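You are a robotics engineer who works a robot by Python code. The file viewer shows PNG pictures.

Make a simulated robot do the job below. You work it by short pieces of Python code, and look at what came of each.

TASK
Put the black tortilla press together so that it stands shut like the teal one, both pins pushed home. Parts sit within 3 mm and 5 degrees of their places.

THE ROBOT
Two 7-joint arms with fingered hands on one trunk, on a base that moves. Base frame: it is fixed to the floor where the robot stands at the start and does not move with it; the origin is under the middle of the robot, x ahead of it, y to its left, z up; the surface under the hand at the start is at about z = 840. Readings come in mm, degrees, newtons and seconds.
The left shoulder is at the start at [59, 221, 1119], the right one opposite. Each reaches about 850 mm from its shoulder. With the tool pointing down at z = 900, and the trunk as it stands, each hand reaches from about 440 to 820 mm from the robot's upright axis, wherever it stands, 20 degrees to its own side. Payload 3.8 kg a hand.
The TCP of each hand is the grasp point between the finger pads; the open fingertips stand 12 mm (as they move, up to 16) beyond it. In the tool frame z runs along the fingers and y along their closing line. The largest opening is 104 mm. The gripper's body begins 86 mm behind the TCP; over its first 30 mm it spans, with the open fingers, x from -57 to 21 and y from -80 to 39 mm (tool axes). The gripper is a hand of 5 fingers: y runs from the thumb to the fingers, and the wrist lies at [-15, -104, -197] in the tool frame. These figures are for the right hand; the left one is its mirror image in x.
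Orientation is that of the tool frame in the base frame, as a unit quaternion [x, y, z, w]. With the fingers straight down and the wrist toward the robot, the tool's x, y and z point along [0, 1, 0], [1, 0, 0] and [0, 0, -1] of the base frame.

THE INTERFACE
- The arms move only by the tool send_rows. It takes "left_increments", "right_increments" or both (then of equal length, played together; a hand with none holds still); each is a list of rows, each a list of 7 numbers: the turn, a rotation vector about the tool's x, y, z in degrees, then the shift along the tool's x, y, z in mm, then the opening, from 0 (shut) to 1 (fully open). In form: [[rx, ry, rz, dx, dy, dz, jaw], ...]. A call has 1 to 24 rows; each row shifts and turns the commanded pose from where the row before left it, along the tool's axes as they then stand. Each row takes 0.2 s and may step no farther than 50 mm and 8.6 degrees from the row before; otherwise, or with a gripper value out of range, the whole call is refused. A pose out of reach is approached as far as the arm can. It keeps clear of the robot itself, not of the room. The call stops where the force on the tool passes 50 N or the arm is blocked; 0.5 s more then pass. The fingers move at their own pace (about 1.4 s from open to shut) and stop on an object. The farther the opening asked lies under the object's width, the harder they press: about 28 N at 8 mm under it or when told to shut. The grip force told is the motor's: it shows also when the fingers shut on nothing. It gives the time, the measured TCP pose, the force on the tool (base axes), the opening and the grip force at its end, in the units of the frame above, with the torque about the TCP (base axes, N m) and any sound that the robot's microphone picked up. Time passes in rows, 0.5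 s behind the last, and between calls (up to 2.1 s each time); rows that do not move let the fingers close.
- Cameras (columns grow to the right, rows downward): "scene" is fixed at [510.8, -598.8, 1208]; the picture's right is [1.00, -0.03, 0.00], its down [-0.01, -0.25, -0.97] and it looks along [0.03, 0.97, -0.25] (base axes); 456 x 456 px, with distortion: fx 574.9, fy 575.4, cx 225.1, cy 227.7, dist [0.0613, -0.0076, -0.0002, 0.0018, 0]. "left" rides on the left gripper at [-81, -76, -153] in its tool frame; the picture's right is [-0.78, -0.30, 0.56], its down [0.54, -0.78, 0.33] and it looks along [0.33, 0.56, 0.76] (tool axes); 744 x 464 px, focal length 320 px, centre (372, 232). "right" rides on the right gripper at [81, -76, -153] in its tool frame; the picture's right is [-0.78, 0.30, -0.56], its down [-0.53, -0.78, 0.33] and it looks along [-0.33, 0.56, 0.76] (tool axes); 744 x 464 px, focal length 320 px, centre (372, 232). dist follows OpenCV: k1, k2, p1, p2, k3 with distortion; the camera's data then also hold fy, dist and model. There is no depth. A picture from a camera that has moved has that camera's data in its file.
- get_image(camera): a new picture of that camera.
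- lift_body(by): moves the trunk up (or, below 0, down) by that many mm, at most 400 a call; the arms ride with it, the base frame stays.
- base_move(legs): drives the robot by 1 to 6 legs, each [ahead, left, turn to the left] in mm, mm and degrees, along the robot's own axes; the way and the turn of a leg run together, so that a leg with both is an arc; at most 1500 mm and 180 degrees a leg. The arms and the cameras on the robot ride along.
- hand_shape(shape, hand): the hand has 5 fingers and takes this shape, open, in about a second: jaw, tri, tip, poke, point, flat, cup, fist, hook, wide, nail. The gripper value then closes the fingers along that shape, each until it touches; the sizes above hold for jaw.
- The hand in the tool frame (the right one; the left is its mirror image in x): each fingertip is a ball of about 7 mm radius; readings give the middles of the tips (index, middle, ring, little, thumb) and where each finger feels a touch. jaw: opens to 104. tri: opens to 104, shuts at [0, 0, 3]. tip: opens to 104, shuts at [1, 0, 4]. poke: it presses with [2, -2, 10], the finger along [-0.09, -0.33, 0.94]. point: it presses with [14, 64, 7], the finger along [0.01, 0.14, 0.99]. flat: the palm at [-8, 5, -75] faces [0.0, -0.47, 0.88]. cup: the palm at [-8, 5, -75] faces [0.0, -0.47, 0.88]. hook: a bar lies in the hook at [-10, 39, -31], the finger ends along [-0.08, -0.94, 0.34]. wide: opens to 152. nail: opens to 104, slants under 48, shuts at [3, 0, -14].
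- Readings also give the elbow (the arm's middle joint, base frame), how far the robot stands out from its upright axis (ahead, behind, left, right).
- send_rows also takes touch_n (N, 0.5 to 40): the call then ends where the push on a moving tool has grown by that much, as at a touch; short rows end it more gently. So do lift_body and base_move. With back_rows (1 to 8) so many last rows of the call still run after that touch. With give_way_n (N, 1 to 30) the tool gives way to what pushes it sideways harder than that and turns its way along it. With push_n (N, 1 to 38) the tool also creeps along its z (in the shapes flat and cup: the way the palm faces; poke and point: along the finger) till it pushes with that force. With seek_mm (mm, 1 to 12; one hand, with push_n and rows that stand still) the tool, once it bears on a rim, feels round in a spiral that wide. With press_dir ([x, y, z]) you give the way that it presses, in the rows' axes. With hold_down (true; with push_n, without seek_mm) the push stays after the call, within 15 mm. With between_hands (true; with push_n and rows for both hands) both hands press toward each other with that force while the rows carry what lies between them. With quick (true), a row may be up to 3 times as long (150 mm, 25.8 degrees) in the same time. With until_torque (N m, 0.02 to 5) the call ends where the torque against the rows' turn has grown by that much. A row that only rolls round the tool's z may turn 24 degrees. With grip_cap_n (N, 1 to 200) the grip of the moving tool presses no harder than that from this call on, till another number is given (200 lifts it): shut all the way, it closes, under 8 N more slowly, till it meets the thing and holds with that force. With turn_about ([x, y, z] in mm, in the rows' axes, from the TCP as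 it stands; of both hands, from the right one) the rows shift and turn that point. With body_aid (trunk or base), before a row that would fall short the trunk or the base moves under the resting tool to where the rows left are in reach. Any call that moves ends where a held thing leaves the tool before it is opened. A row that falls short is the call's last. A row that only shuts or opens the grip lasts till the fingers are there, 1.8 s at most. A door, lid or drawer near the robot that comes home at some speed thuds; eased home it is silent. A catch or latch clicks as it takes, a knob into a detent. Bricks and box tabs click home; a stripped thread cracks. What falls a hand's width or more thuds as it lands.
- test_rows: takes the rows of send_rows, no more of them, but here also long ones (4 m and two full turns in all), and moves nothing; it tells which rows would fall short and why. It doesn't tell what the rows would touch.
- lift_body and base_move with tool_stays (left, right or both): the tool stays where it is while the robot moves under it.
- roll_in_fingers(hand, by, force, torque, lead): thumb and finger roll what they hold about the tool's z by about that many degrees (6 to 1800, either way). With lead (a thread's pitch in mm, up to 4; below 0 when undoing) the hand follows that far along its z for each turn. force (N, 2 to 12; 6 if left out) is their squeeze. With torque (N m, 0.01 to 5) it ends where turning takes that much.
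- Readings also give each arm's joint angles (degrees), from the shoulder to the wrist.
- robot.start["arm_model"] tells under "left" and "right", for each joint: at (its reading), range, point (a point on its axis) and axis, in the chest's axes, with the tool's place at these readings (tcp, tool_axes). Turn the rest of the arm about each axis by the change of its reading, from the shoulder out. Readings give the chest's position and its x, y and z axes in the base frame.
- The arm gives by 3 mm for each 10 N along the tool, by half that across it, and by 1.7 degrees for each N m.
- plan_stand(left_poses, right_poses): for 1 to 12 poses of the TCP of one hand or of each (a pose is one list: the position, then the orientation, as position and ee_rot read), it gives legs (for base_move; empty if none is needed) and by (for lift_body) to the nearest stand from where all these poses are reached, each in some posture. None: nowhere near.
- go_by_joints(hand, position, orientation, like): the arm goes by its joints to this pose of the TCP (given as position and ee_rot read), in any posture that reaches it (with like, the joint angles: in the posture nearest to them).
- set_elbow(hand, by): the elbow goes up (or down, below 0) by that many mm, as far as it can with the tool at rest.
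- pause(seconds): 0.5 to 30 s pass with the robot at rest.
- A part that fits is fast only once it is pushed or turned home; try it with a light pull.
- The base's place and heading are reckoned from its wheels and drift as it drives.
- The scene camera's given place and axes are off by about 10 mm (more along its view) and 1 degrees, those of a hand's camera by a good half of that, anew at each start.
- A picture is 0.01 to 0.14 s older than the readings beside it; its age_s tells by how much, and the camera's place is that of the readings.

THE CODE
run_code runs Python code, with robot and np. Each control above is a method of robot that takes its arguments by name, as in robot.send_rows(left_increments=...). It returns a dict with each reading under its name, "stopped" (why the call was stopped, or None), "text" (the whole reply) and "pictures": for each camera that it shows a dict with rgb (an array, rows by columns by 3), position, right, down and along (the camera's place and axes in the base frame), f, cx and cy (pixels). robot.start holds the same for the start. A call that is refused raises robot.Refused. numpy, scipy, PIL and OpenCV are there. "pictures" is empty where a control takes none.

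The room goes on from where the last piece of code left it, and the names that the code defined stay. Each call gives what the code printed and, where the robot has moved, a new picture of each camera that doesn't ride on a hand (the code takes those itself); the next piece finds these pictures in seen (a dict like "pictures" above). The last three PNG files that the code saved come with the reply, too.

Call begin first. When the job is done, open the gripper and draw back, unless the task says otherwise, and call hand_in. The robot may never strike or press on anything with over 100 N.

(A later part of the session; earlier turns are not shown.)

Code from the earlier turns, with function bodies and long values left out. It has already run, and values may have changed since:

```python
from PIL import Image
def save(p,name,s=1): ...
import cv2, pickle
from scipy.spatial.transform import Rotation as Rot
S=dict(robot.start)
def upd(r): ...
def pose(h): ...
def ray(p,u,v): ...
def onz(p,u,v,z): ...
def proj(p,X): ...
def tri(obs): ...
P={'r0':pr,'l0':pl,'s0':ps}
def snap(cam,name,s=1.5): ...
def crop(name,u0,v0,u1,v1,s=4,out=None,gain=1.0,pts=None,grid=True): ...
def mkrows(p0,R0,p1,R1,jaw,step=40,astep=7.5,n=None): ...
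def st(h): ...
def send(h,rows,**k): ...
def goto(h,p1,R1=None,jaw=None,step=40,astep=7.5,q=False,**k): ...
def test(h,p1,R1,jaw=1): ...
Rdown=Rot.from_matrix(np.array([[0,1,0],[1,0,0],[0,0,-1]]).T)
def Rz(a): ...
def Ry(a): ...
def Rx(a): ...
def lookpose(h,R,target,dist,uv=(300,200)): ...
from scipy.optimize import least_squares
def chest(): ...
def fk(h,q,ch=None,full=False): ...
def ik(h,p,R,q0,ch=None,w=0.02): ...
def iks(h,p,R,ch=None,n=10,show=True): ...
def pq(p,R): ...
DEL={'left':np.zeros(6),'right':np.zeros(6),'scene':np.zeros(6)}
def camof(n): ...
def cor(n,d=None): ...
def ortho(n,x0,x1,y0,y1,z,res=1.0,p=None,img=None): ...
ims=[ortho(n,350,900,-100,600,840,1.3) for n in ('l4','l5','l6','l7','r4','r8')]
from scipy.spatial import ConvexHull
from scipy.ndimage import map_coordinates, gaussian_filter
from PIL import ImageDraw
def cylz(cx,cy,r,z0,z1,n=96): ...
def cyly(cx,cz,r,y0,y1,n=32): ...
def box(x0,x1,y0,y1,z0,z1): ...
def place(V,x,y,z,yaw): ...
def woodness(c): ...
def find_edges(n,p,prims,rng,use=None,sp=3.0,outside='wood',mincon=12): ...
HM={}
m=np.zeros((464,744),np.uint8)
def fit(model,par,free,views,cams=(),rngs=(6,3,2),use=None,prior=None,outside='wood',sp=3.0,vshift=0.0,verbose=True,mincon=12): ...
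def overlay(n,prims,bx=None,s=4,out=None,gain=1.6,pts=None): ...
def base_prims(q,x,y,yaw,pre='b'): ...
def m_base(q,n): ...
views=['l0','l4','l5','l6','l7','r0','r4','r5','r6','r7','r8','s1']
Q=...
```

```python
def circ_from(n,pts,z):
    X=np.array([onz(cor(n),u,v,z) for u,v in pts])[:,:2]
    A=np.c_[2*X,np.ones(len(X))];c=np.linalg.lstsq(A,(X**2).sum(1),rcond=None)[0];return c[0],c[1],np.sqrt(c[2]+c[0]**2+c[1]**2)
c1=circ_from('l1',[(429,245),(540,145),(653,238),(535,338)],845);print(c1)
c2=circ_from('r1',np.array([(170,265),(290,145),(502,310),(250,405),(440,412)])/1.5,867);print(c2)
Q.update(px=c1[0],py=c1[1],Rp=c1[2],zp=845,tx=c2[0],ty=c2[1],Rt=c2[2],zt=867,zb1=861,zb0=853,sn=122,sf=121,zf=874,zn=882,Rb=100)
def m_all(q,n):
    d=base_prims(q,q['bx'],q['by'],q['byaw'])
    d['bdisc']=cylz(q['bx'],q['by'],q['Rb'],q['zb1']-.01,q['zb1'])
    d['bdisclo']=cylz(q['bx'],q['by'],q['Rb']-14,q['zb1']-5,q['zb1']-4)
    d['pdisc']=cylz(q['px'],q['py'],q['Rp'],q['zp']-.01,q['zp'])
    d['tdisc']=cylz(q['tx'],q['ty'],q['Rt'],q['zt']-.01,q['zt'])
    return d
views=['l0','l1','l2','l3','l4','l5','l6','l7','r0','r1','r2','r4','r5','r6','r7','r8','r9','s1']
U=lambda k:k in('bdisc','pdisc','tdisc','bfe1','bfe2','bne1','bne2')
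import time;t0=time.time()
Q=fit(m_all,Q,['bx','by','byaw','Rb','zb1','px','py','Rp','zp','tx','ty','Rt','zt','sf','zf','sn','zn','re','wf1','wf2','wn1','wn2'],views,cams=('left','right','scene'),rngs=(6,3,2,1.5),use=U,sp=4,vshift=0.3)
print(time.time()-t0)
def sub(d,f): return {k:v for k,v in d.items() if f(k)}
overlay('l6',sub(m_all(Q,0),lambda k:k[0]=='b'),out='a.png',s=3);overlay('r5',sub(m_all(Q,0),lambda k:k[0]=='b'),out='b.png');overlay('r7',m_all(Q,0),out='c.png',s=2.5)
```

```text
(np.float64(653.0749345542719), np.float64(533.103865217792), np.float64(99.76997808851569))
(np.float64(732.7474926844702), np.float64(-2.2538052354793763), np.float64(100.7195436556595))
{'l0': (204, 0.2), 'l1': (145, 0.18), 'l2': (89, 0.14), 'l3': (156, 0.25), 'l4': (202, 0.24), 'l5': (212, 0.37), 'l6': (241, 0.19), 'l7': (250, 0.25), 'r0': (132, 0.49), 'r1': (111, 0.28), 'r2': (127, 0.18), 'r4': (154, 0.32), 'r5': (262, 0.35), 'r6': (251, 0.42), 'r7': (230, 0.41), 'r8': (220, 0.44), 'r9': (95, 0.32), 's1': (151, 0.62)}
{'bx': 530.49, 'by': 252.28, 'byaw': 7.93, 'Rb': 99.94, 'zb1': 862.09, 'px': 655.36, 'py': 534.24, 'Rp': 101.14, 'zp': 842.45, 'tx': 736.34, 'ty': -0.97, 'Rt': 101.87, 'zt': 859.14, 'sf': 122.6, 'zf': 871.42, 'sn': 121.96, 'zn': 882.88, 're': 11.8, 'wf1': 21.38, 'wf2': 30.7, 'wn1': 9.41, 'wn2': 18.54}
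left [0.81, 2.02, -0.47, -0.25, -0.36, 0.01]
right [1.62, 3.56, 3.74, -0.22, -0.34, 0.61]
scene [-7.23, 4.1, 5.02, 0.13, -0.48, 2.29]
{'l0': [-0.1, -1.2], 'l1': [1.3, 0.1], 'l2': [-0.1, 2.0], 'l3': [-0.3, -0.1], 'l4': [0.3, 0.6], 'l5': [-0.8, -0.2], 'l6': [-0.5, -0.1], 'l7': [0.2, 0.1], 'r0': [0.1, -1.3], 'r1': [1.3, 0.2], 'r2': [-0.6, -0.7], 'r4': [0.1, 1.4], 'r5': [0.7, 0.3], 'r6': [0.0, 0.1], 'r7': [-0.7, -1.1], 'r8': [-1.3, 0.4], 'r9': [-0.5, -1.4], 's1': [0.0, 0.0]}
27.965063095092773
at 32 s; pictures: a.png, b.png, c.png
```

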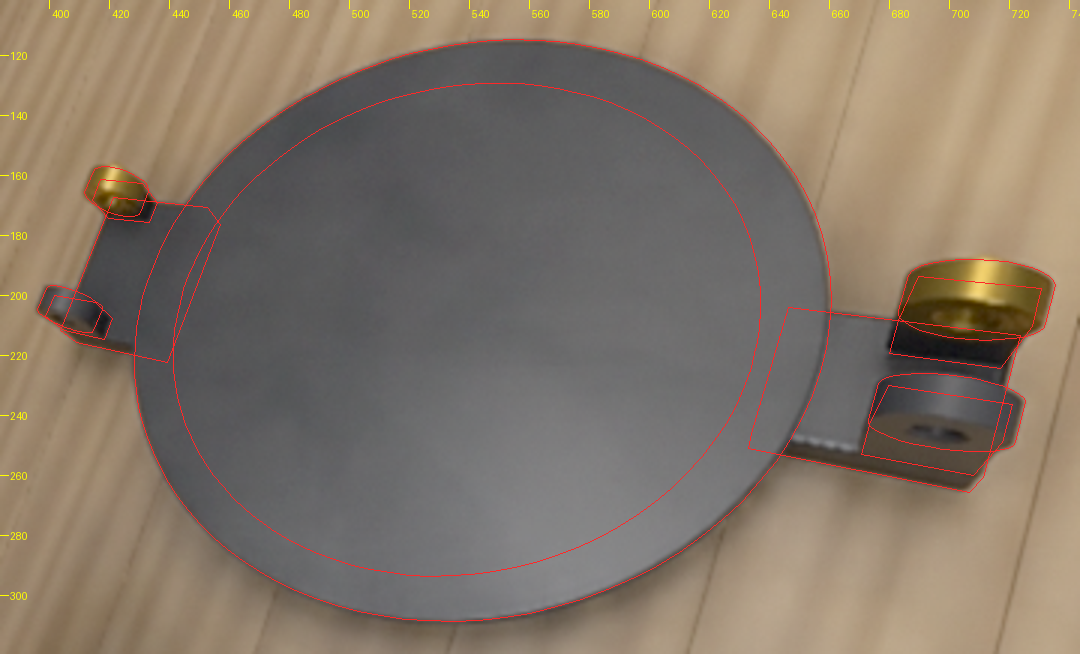

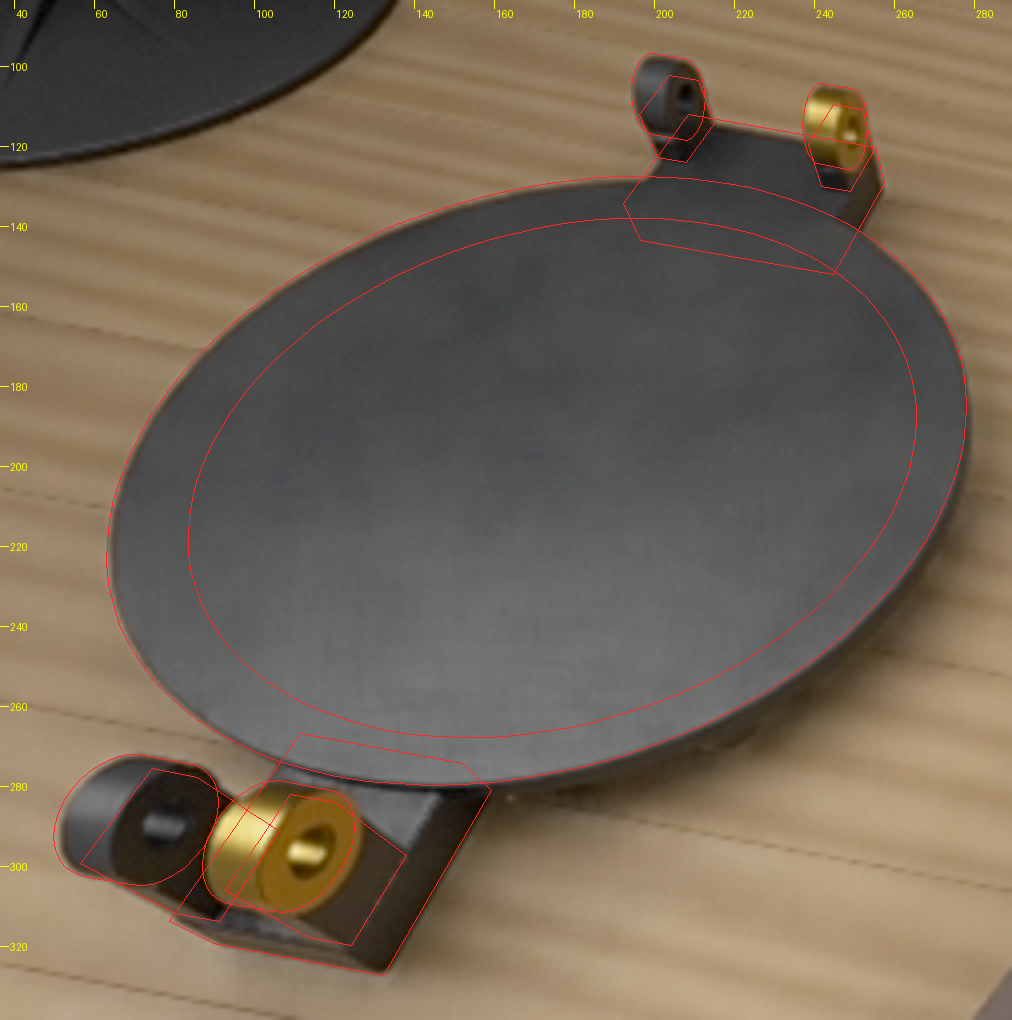

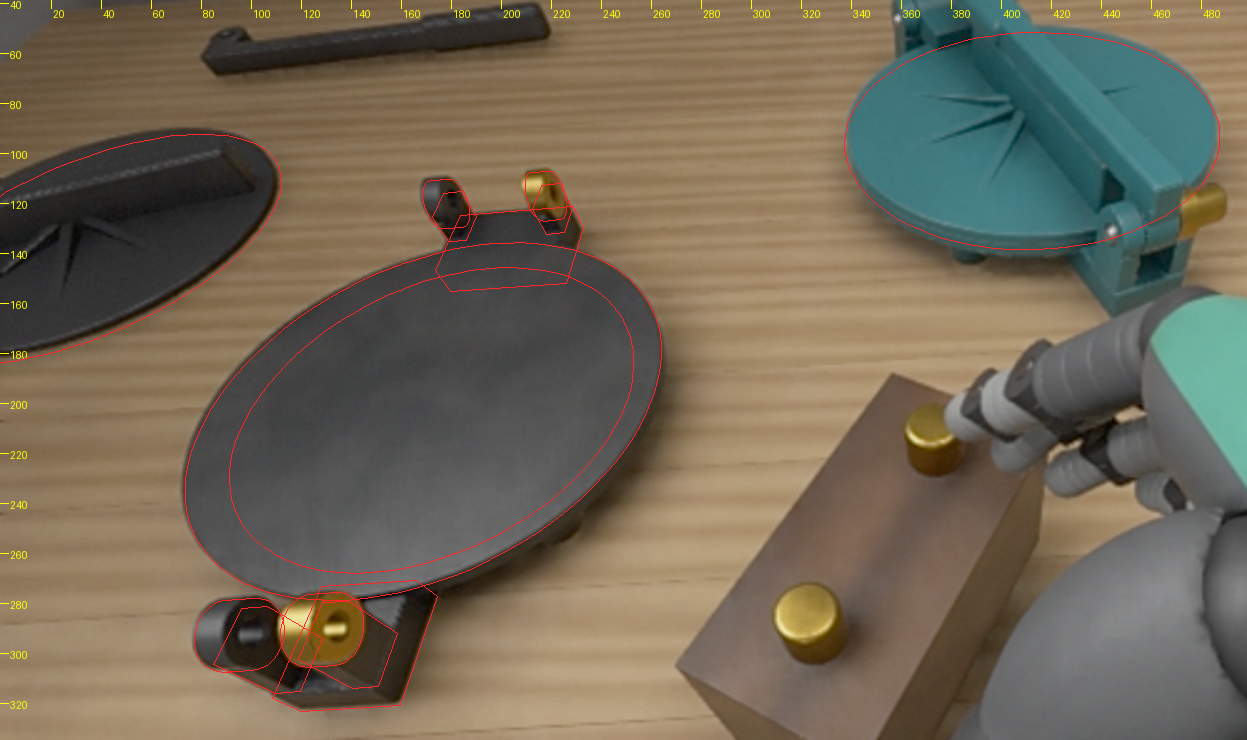

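```python
_fe=find_edges
def find_edges(n,p,prims,rng,use=None,sp=3.0,outside='wood',mincon=12):
    e=_fe(n,p,prims,rng,use,sp,outside,mincon)
    if outside!='wood' or not e: return e
    img=P[n]['rgb'].astype(float).mean(2); out=[]
    for x in e:
        q=x[4];nn=x[5]
        v=map_coordinates(img,[[q[1]+nn[1]*t for t in(2.2,3,10,14,18)],[q[0]+nn[0]*t for t in(2.2,3,10,14,18)]],order=1,mode='nearest')
        if v[:2].mean()>SHAD*v[2:].max(): out.append(x)
    return out
SHAD=0.72
def m_all(q,n):
    d=base_prims(q,q['bx'],q['by'],q['byaw'])
    d['pdisc']=cylz(q['px'],q['py'],q['Rb'],q['zp']-q['tp'],q['zp'])
    d['tdisc']=cylz(q['tx'],q['ty'],q['Rb'],q['zb0'],q['zb1']+q['tp'])
    return d
Q.update(zp=845,tp=4,zb0=856,zb1=861,Rb=100)
DEL['scene']=np.array([-1.58,-8.72,6.82,-0.66,-1.0,1.01])
Q=fit(m_all,Q,['bx','by','byaw','Rb','zb1','zb0','px','py','zp','tp','tx','ty','sf','zf','sn','zn','re','wf1','wf2','wn1','wn2'],views,cams=('left','right','scene'),rngs=(4,3,2,1.5),use=U,sp=3,vshift=0.3,prior={'tp':1,'zb0':2})
overlay('s1',m_all(Q,0),out='a.png',s=3.5);overlay('r7',m_all(Q,0),out='b.png',s=2.5)
crop('l7',280,0,450,175,6,out='c.png',gain=1.6)
```

```text
{'l0': (189, 0.13), 'l1': (191, 0.15), 'l2': (107, 0.09), 'l3': (177, 0.17), 'l4': (185, 0.14), 'l5': (240, 0.1), 'l6': (228, 0.16), 'l7': (239, 0.14), 'r0': (110, 0.4), 'r1': (133, 0.16), 'r2': (136, 0.15), 'r4': (134, 0.1), 'r5': (294, 0.18), 'r6': (307, 0.11), 'r7': (263, 0.24), 'r8': (268, 0.2), 'r9': (78, 0.07), 's1': (174, 0.11)}
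{'bx': 530.02, 'by': 251.96, 'byaw': 7.84, 'Rb': 99.63, 'zb1': 863.95, 'zb0': 859.06, 'px': 654.64, 'py': 532.4, 'zp': 847.93, 'tp': 4.93, 'tx': 733.73, 'ty': -1.95, 'sf': 122.12, 'zf': 874.3, 'sn': 121.73, 'zn': 884.45, 're': 11.7, 'wf1': 21.32, 'wf2': 30.67, 'wn1': 9.35, 'wn2': 18.83}
left [0.79, -0.68, -1.31, -0.4, -0.39, 0.3]
right [-1.26, 3.52, -0.18, 0.04, 0.27, 0.48]
scene [-12.99, -1.11, 11.07, -0.13, -0.31, 1.09]
{'l0': [-0.2, -0.7], 'l1': [0.4, 1.2], 'l2': [-0.6, 0.7], 'l3': [-0.9, 0.2], 'l4': [0.2, 0.2], 'l5': [-0.2, -0.6], 'l6': [-0.6, -0.3], 'l7': [0.2, 0.1], 'r0': [0.1, -1.4], 'r1': [-0.1, 0.1], 'r2': [-1.8, -0.2], 'r4': [-0.6, 0.4], 'r5': [0.9, 0.1], 'r6': [0.9, 0.1], 'r7': [0.0, -1.4], 'r8': [-0.1, -0.0], 'r9': [-0.8, -1.3], 's1': [0.0, -0.0]}
at 32 s; pictures: a.png, b.png, c.png
```

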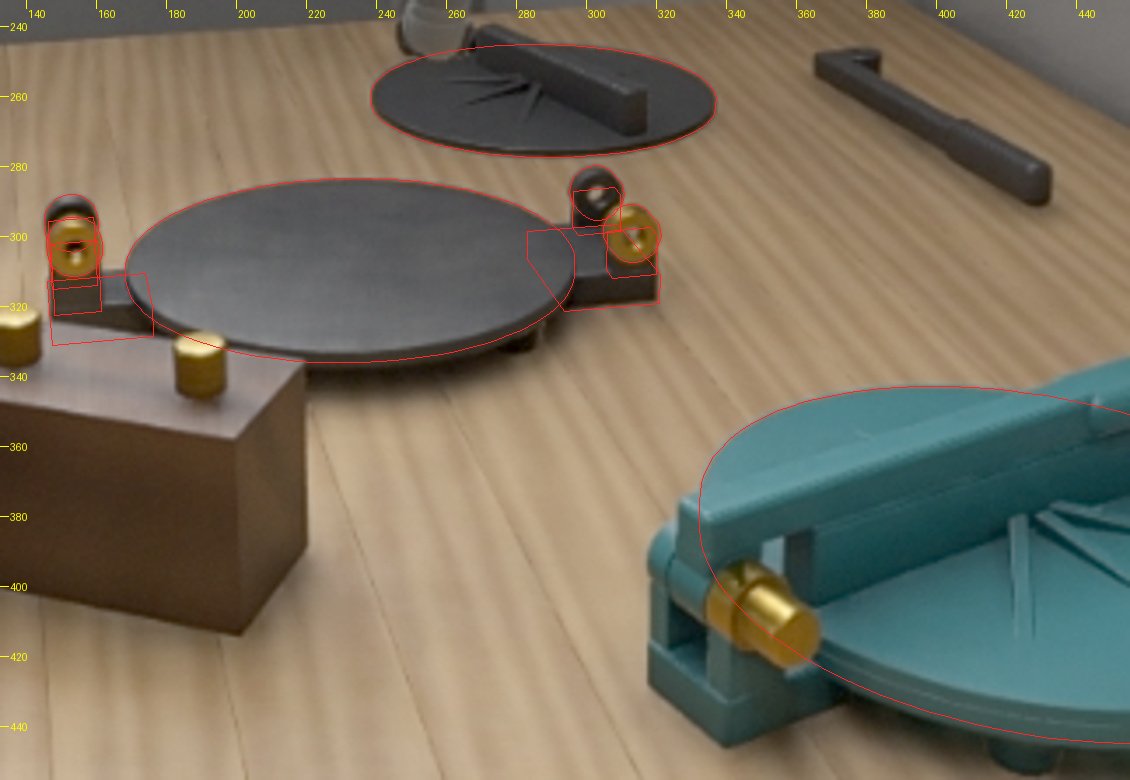

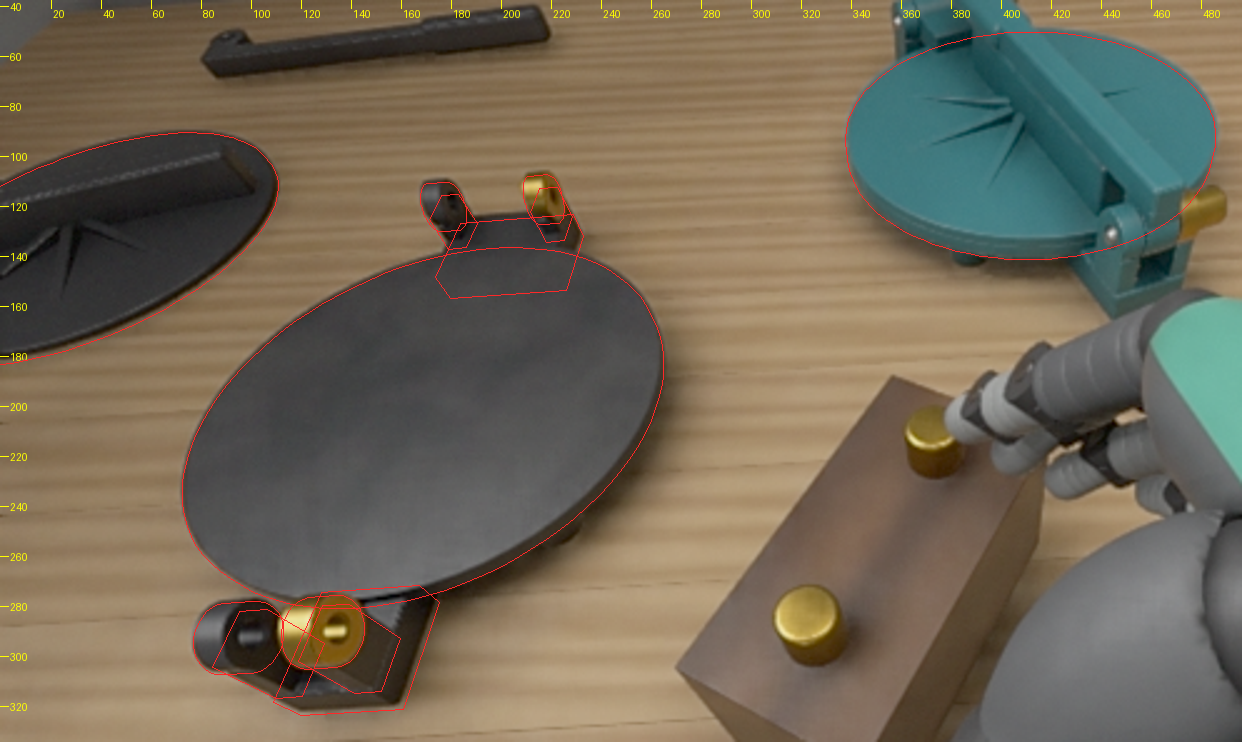

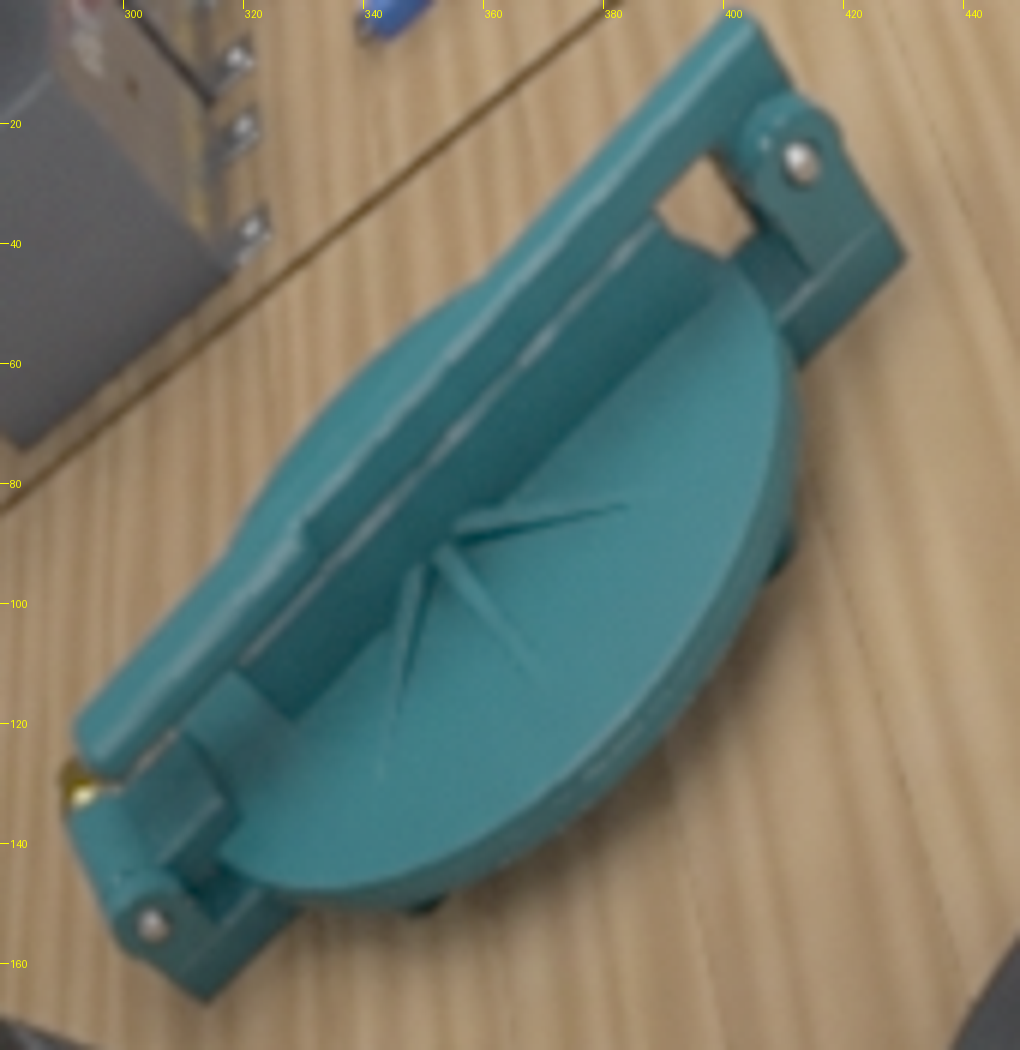

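```python
def T(*obs): 
    X,e=tri([(cor(n),u,v) for n,u,v in obs]); return X,e
print(T(('l1',565.5,140.8),('l2',750/1.5,441/1.5)))
for z in (870,873,876):
    print(z,[onz(cor('l1'),u,v,z) for u,v in((565.5,140.8),(579,144.5),(474,271),(485,279.5))])
def plate_prims(q,x,y,z,yaw):
    d={'pdisc':cylz(0,0,q['Rb'],0,q['tp']),'prib':box(q['r0'],q['r1'],-q['rw'],q['rw'],q['tp'],q['rh']),
       'pribtop':box(q['r0'],q['r1'],-q['rw'],q['rw'],q['rh']-.01,q['rh']),
       'plug':cyly(q['ls'],q['lz'],q['lr'],-q['lw'],q['lw']),'pneck':box(q['n0'],q['ls'],-q['lw'],q['lw'],q['nz0'],q['nz1'])}
    return {k:place(V,x,y,z,yaw) for k,V in d.items()}
Q.update(pyaw=111,r0=-88,r1=58,rw=7,rh=30,ls=122,lz=10.4,lr=11,lw=20,n0=88,nz0=5,nz1=17)
def m_pl(q,n): return plate_prims(q,q['px'],q['py'],q['zp']-q['tp'],q['pyaw'])
overlay('l1',m_pl(Q,0),out='a.png');overlay('l3',m_pl(Q,0),out='b.png');overlay('r6',m_pl(Q,0),out='c.png',s=7)
```

```text
(array([700.7, 454.7, 872.5]), [0.8, 0.8])
870 [array([701.6, 453.6, 870. ]), array([690.6, 448.1, 870. ]), array([635.2, 587.1, 870. ]), array([622.8, 582. , 870. ])]
873 [array([699.8, 454.5, 873. ]), array([688.9, 449. , 873. ]), array([634.1, 586.6, 873. ]), array([621.8, 581.6, 873. ])]
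876 [array([698.1, 455.3, 876. ]), array([687.3, 449.9, 876. ]), array([633. , 586.1, 876. ]), array([620.8, 581.2, 876. ])]
at 32 s; pictures: a.png, b.png, c.png
```

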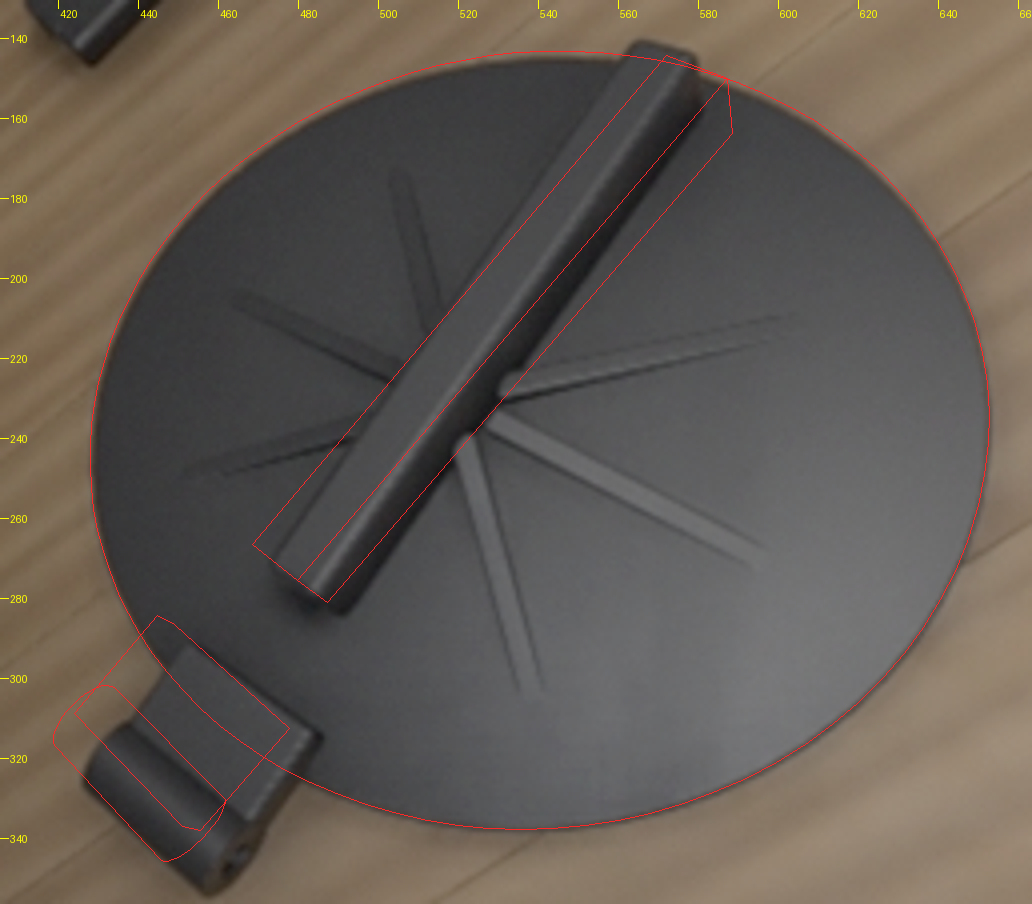

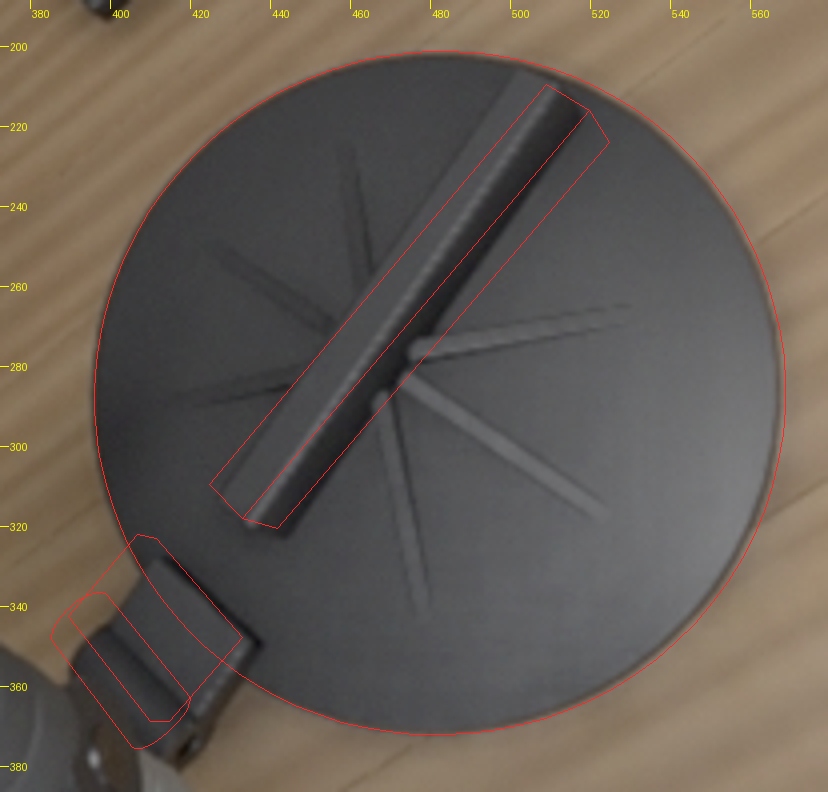

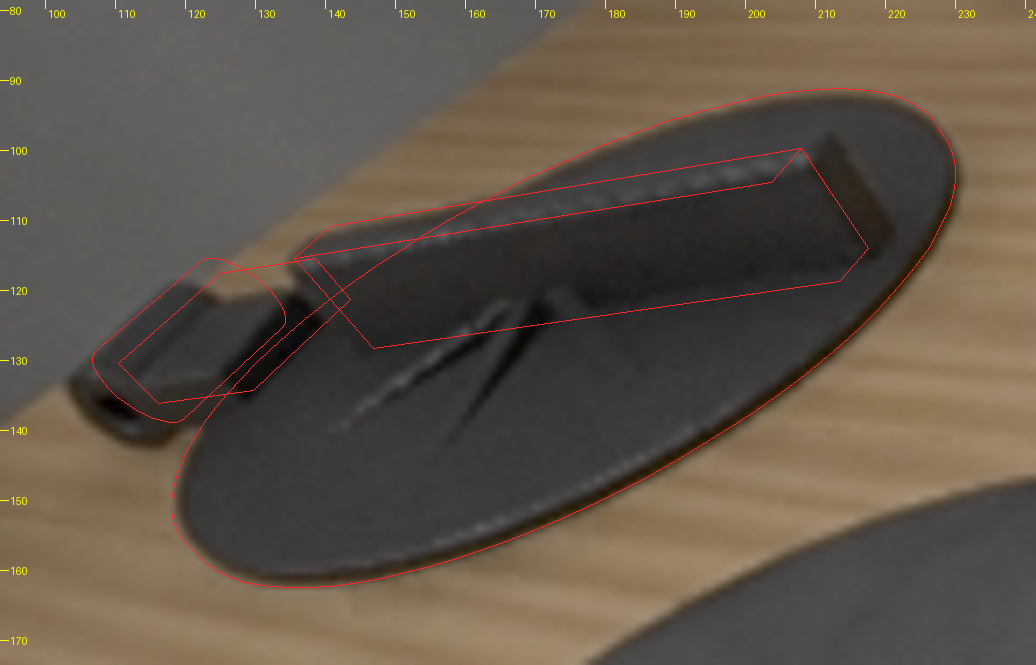

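```python
Q.update(pyaw=116.3,r0=-90,r1=58)
SHAD=0.6
Q=fit(m_pl,Q,['px','py','pyaw','ls','lz','lr','lw','nz1'],['l0','l1','l3','l2','r6','s0','r8'],rngs=(2.5,2,1.5),use=lambda k:k in('pdisc','plug','pneck'),sp=1.5,vshift=0.3,prior={'lz':1,'lr':1,'nz1':2})
overlay('l1',m_pl(Q,0),out='a.png')
# lever: frame origin at hole, x along bar to the handle, z from lug to bar (up when mounted), y across
def lever_local(q):
    return {'vlug':cyly(0,0,q['vr'],-q['vw'],q['vw']),'vneck':box(-q['vr'],q['vr'],-q['vw'],q['vw'],0,q['v0']),
            'vbar':box(-q['vr'],q['vh0'],-q['vw'],q['vw'],q['v0'],q['v1']),'vhand':box(q['vh0'],q['vh1'],-q['vhw'],q['vhw'],q['vh2'],q['vh3'])}
def lever_prims(q,p,R): return {k:np.array(p)+R.apply(V) for k,V in lever_local(q).items()}
Rside=Rot.from_matrix(np.array([[1,0,0],[0,0,1],[0,-1,0]]).T)
def m_lv(q,n): return lever_prims(q,[q['vx'],q['vy'],q['vz']],Rz(q['vyaw'])*Ry(q['vp'])*Rside)
print(T(('l1',419,127),('l2',363.7,229.5)),onz(cor('l2'),363.7,229.5,860),onz(cor('l2'),522,97,860),onz(cor('l2'),463,152,860))
Q.update(vr=10,vw=8,v0=11,v1=25,vh0=150,vh1=235,vhw=10,vh2=11,vh3=26,vx=850,vy=555,vz=852,vyaw=-78,vp=0)
```

```text
{'l0': (183, 0.19), 'l1': (468, 0.13), 'l3': (339, 0.17), 'l2': (231, 0.14), 'r6': (178, 0.15), 's0': (135, 0.15), 'r8': (225, 0.19)}
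{'px': 654.64, 'py': 532.38, 'pyaw': 116.48, 'ls': 121.8, 'lz': 10.91, 'lr': 11.35, 'lw': 20.09, 'nz1': 15.62}
{'l0': [-0.1, -0.7], 'l1': [0.3, 1.2], 'l3': [-0.9, 0.2], 'l2': [-0.7, 0.7], 'r6': [0.7, 0.3], 's0': [0.1, 0.0], 'r8': [-0.2, -0.2]}
(array([849.2, 559.6, 858.8]), [0.4, 0.5]) [848.9 559.5 860. ] [870.6 337.  860. ] [857.  414.3 860. ]
at 32 s; pictures: a.png
```

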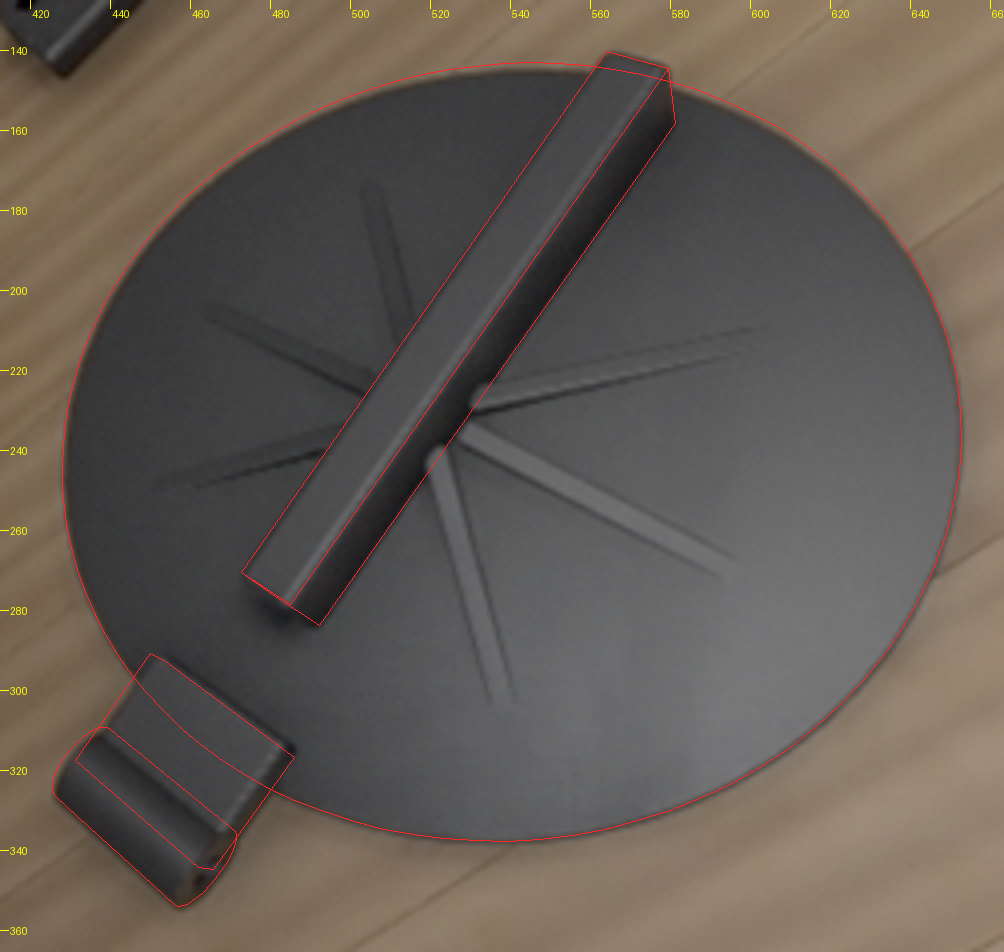

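```python
Q.update(vx=849.2,vy=559.6,vz=851,vyaw=-79.5,vh0=147,vh1=228)
Q=fit(m_lv,Q,['vx','vy','vz','vyaw','vr','vw','v0','v1','vh0','vh1','vhw','vh2','vh3'],['l0','l1','l2','l3','r5','r6','r7','r8','s0'],rngs=(4,3,2,1.5),sp=1.5,vshift=0.3,prior={'vr':2,'vw':2,'vhw':2,'v0':3,'v1':3,'vh2':3,'vh3':3})
overlay('l2',m_lv(Q,0),out='a.png',s=5)
overlay('r7',m_lv(Q,0),out='b.png',s=6)
print(T(('r7',323,284),('r8',513/1.5,495/1.5),('s1',343/2.5,808/2.5)))
print(T(('r7',372,210.5),('r8',568/1.5,402/1.5),('r9',180/1.5,371/1.5),('s1',475/2.5,828/2.5)))
print(T(('r7',270,304),('r8',453/1.5,516/1.5),('s1',267/2.5,860/2.5)))
```

```text
{'l0': (174, 0.19), 'l1': (157, 0.09), 'l2': (245, 0.14), 'l3': (201, 0.07), 'r5': (148, 0.33), 'r6': (121, 0.34), 'r7': (133, 0.27), 'r8': (151, 0.22), 's0': (114, 0.28)}
{'vx': 849.6, 'vy': 558.74, 'vz': 851.97, 'vyaw': -78.18, 'vr': 11.05, 'vw': 7.36, 'v0': 14.03, 'v1': 25.76, 'vh0': 144.37, 'vh1': 223.04, 'vhw': 12.92, 'vh2': 17.45, 'vh3': 23.04}
{'l0': [-0.2, -0.8], 'l1': [0.1, 1.4], 'l2': [-0.1, 0.5], 'l3': [-0.6, 0.3], 'r5': [1.1, -0.1], 'r6': [0.6, 0.5], 'r7': [0.3, -1.4], 'r8': [0.2, -0.2], 's0': [-0.0, 0.0]}
(array([407.9,  50.6, 927.2]), [1.1, 1.8, 0.8])
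(array([471.3,  23.8, 927. ]), [0.7, 1.2, 1.2, 0.8])
(array([387.8,  86. , 900. ]), [21.0, 12.5, 21.5])
at 32 s; pictures: a.png, b.png
```

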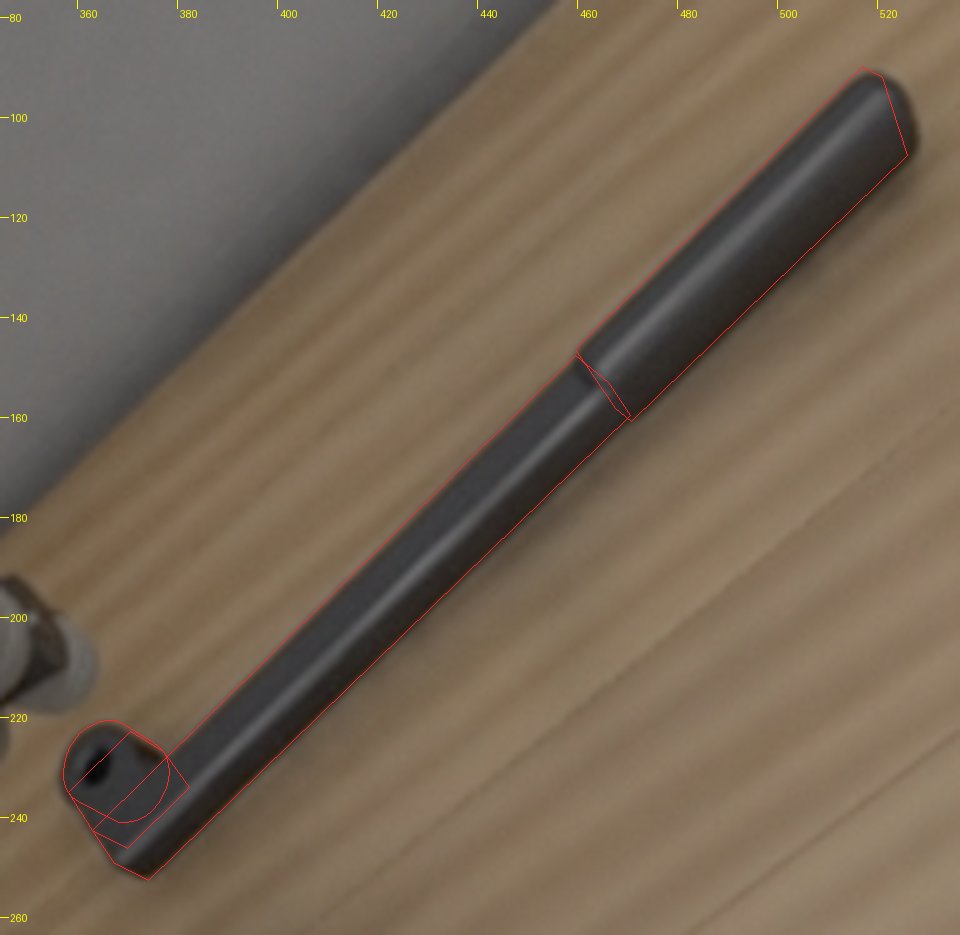

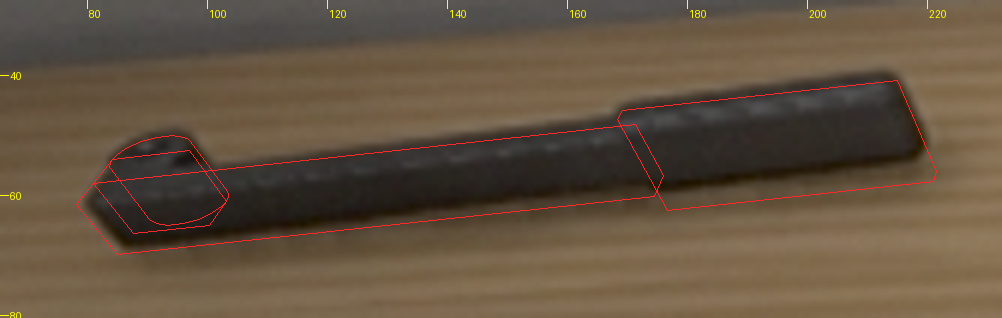

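```python
Q.update(vw=8,v0=12,v1=26,vh0=145,vh1=225,vhw=10.5,vh2=13,vh3=25)
def bl(s,y,z): return place(np.array([[s,y,z]],float),Q['bx'],Q['by'],0,Q['byaw'])[0]
print('plate pick');iks('left',[650,541,866],Rz(26.5)*Rdown)
print('plate place');iks('left',bl(8,0,888),Rz(-82.2)*Rdown)
c,C=chest()
for dy in (0,150):
  ch=(c+[0,dy,0],C); print('=== dy',dy)
  print('far ins');iks('right',bl(122,-100,874),Rz(7.8)*Rx(50)*Rdown,ch,n=6)
  print('near ins');iks('right',bl(-122,-70,884),Rz(7.8)*Rx(50)*Rdown,ch,n=6)
  for psi in (0,45,90):
    print('pickA',psi);iks('right',[408,50,920],Rz(psi)*Rx(-50)*Rdown,ch,n=6)
print(S['left_joint angles'],S['right_joint angles'])
```

```text
plate pick
  q [ 62.3  50.9 -30.6  58.2  43.2 -64.9  20.2] margin 50 elbow [ 230.3  438.6 1023.1]
  q [ 57.3  29.2  10.7  58.2  10.6 -73.9   1.5] margin 41 elbow [265.2 368.8 973.2]
  q [ 64.2  14.2  35.9  58.2 -13.8 -73.5 -13.8] margin 37 elbow [300.4 309.8 979.5]
  q [102.    0.5 105.4  58.2 104.4  48.  137.5] margin 24 elbow [ 351.5  252.5 1125.5]
  q [  93.5   60.9  -90.9   58.2 -107.7   49.8 -148.5] margin 23 elbow [ 226.2  462.3 1103.3]
  q [ 87.8  -0.3  81.2  58.2 125.4  59.6 144.2] margin 23 elbow [ 346.3  249.  1065.6]
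  q [  79.1   59.5  -66.1   58.2 -118.4   55.8 -151.8] margin 20 elbow [ 224.3  459.3 1072.7]
  q [ -56.1  129.3   29.9   58.2  -72.9   32.2 -148.4] margin 10 elbow [ 249.6  437.8 1179. ]
plate place
  q [ 81.6  59.7 -71.   84.3 -66.8  73.9 116.6] margin 41 elbow [ 225.4  459.5 1077.8]
  q [ 71.1  57.  -55.9  84.4 106.  -79.1 -61.5] margin 36 elbow [ 225.1  453.  1050.4]
  q [ 54.7  45.4 -27.4  84.4  88.9 -92.8 -59.7] margin 22 elbow [229.8 419.7 988.5]
  q [128.7 -14.7 138.4  84.4  80.5  84.2  42.1] margin 8 elbow [ 322.   166.5 1241.9]
  q [ 128.5  -15.   138.    84.4  -99.1  -84.5 -137.9] margin 8 elbow [ 322.2  165.1 1240.7]
=== dy 0
far ins
  q [  83.1    6.   -85.1   52.8  -92.1   24.  -131.9] margin 29 elbow [ 341.4 -222.  1040.1]
  q [ 88.4   6.  -95.6  52.8  98.8 -19.3  47.4] margin 29 elbow [ 346.7 -221.9 1061.2]
  q [ 73.8   3.6 -66.3  52.8  72.1 -32.4  45. ] margin 27 elbow [ 328.3 -212.3 1004.4]
near ins
  q [ 70.3  28.5 -84.9 118.1  22.  -47.6 112.7] margin 26 elbow [ 296.4 -334.2  991.1]
  q [ 42.1  20.1 -59.5 118.1  21.9 -57.   84. ] margin 26 elbow [ 223.4 -297.   890.9]
  q [  57.2   26.2  -73.   118.1 -157.3   51.7  -80.3] margin 7 elbow [ 267.5 -324.4  942.8]
  q [  77.3   28.7  -91.3  118.1 -158.9   45.6  -60.2] margin 5 elbow [ 309.1 -335.1 1018.1]
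pickA 0
  none
pickA 45
  q [ 20.1  -9.  -60.1 122.8 -45.4 -96.7 -23.3] margin 14 elbow [ 125.1 -149.9  845.1]
  q [  8.9 -15.7 -56.9 122.8 126.5  87.8 149.2] margin 7 elbow [  71.3 -117.7  847.7]
pickA 90
  q [ 40.3  28.2 -56.7 139.3  16.  -73.1 -29.7] margin 5 elbow [ 210.2 -337.   898.7]
  q [  40.4   28.2  -56.8  139.3 -164.    73.1  150.3] margin 0 elbow [ 210.4 -337.1  898.9]
=== dy 150
far ins
  q [ 56.4  15.8 -36.3  69.3  66.7 -50.2  28.2] margin 39 elbow [ 283.6 -133.6  943.3]
  q [  72.2   27.4  -67.6   69.3  -90.5   33.7 -146.6] margin 25 elbow [ 305.7 -181.  1006.4]
  q [ 110.4   20.5 -134.1   69.3   29.2   14.1  142.6] margin 13 elbow [ 339.6 -153.  1153.7]
near ins
  q [ 79.9  60.  -94.1 131.6  30.  -28.9 108.6] margin 12 elbow [ 220.1 -309.  1061.8]
  q [ 22.2  40.2 -33.9 131.6  43.6 -52.3  63.3] margin 12 elbow [ 133.9 -246.6  899.3]
  q [  36.    51.2  -48.7  131.6 -137.5   43.2 -103.6] margin 12 elbow [ 165.6 -284.5  951.2]
pickA 0
  q [  15.7  -15.4  -44.2  119.7  -73.2 -107.5  -14.9] margin 7 elbow [108.9  26.8 849.9]
  q [ 13.3 -17.8 -43.3 119.7 104.5 104.6 164.2] margin 5 elbow [ 97.6  37.9 852.3]
pickA 45
  none
pickA 90
  none
[-8.3, 98.2, 39.6, 71.4, 111.1, -81.3, -31.6] [116.4, 50.5, -79.5, 120.3, -103.8, 91.9, -111.4]
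at 32 s; pictures: none, as the robot has not moved
```

```python
for off in ([0,0,0],[0,0,100],[-100,0,0]):
  ch=(c+off,C); print('=== ',off)
  for psi in (30,60,90,120):
    o=iks('right',[408,50,920],Rz(psi)*Rx(-45)*Rdown,ch,n=6,show=False)
    o2=iks('right',[471,24,920],Rz(psi)*Rx(-45)*Rdown,ch,n=6,show=False)
    print(psi,[(x[0].round().tolist(),round(x[1]),x[2].round().tolist()) for x in o[:1]],[(x[0].round().tolist(),round(x[1]),x[2].round().tolist()) for x in o2[:1]])
upd(robot.hand_shape(shape='tip',hand='right')); print(S['right_fingertips'])
send('right',[[0,0,0,0,0,0,0.15]]); print(S['right_fingertips'],S['right_width'])
snap('right','r10'); snap('scene','s2',2.5)
```

```text
===  [0, 0, 0]
30 [([23.0, -16.0, -59.0, 115.0, -52.0, -105.0, -13.0], 7, [138.0, -116.0, 859.0])] [([35.0, -9.0, -53.0, 111.0, -37.0, -104.0, -10.0], 11, [195.0, -150.0, 872.0])]
60 [([27.0, 2.0, -57.0, 131.0, -21.0, -96.0, -24.0], 13, [162.0, -204.0, 848.0])] [([63.0, 24.0, -70.0, 126.0, 11.0, -90.0, 5.0], 18, [288.0, -313.0, 962.0])]
90 [([47.0, 30.0, -58.0, 138.0, 24.0, -74.0, -24.0], 6, [234.0, -345.0, 921.0])] [([52.0, 35.0, -55.0, 129.0, 35.0, -65.0, -30.0], 15, [242.0, -369.0, 947.0])]
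120 [([61.0, 45.0, -62.0, 130.0, 69.0, -50.0, -60.0], 14, [245.0, -407.0, 991.0])] [([60.0, 44.0, -56.0, 119.0, 81.0, -52.0, -75.0], 25, [247.0, -404.0, 990.0])]
===  [0, 0, 100]
30 [([10.0, -12.0, -56.0, 108.0, -57.0, -88.0, -5.0], 11, [75.0, -136.0, 942.0])] [([26.0, -4.0, -55.0, 105.0, -40.0, -92.0, -0.0], 19, [156.0, -177.0, 948.0])]
60 [([15.0, 8.0, -57.0, 125.0, -27.0, -77.0, -19.0], 19, [102.0, -239.0, 932.0])] [([26.0, 14.0, -54.0, 120.0, -14.0, -75.0, -17.0], 24, [157.0, -269.0, 950.0])]
90 [([70.0, 39.0, -95.0, 131.0, 10.0, -54.0, 5.0], 13, [272.0, -382.0, 1100.0])] [([39.0, 35.0, -58.0, 123.0, 24.0, -52.0, -34.0], 21, [197.0, -370.0, 1010.0])]
120 [([44.0, 42.0, -61.0, 124.0, 61.0, -44.0, -72.0], 20, [202.0, -398.0, 1037.0])] [([47.0, 41.0, -57.0, 113.0, 76.0, -46.0, -86.0], 31, [216.0, -394.0, 1045.0])]
===  [-100, 0, 0]
30 [([45.0, -10.0, -54.0, 100.0, -29.0, -103.0, -3.0], 12, [136.0, -147.0, 900.0])] [([58.0, -1.0, -57.0, 93.0, -12.0, -99.0, 5.0], 16, [189.0, -192.0, 941.0])]
60 [([73.0, 21.0, -76.0, 116.0, 16.0, -84.0, 10.0], 28, [216.0, -297.0, 1002.0])] [([81.0, 25.0, -79.0, 108.0, 24.0, -73.0, 9.0], 36, [223.0, -319.0, 1037.0])]
90 [([59.0, 30.0, -59.0, 120.0, 36.0, -62.0, -30.0], 24, [171.0, -346.0, 962.0])] [([61.0, 30.0, -56.0, 109.0, 45.0, -57.0, -41.0], 35, [177.0, -347.0, 971.0])]
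120 [([64.0, 36.0, -58.0, 109.0, 81.0, -53.0, -77.0], 35, [173.0, -371.0, 989.0])] [([65.0, 32.0, -53.0, 95.0, 88.0, -58.0, -91.0], 49, [184.0, -354.0, 988.0])]
[[-0.5, 58.7, 2.4], [-9.1, -3.1, -42.0], [-25.3, -7.9, -50.8], [-36.6, -9.4, -55.0], [0.3, -59.6, 1.9]]
[[2.3, 3.7, 0.3], [-9.2, -4.3, -48.8], [-25.0, -7.4, -57.2], [-35.8, -7.1, -64.1], [1.2, -7.5, -0.3]] 15.0
at 35 s; pictures: scene, r10.png, s2.png
```

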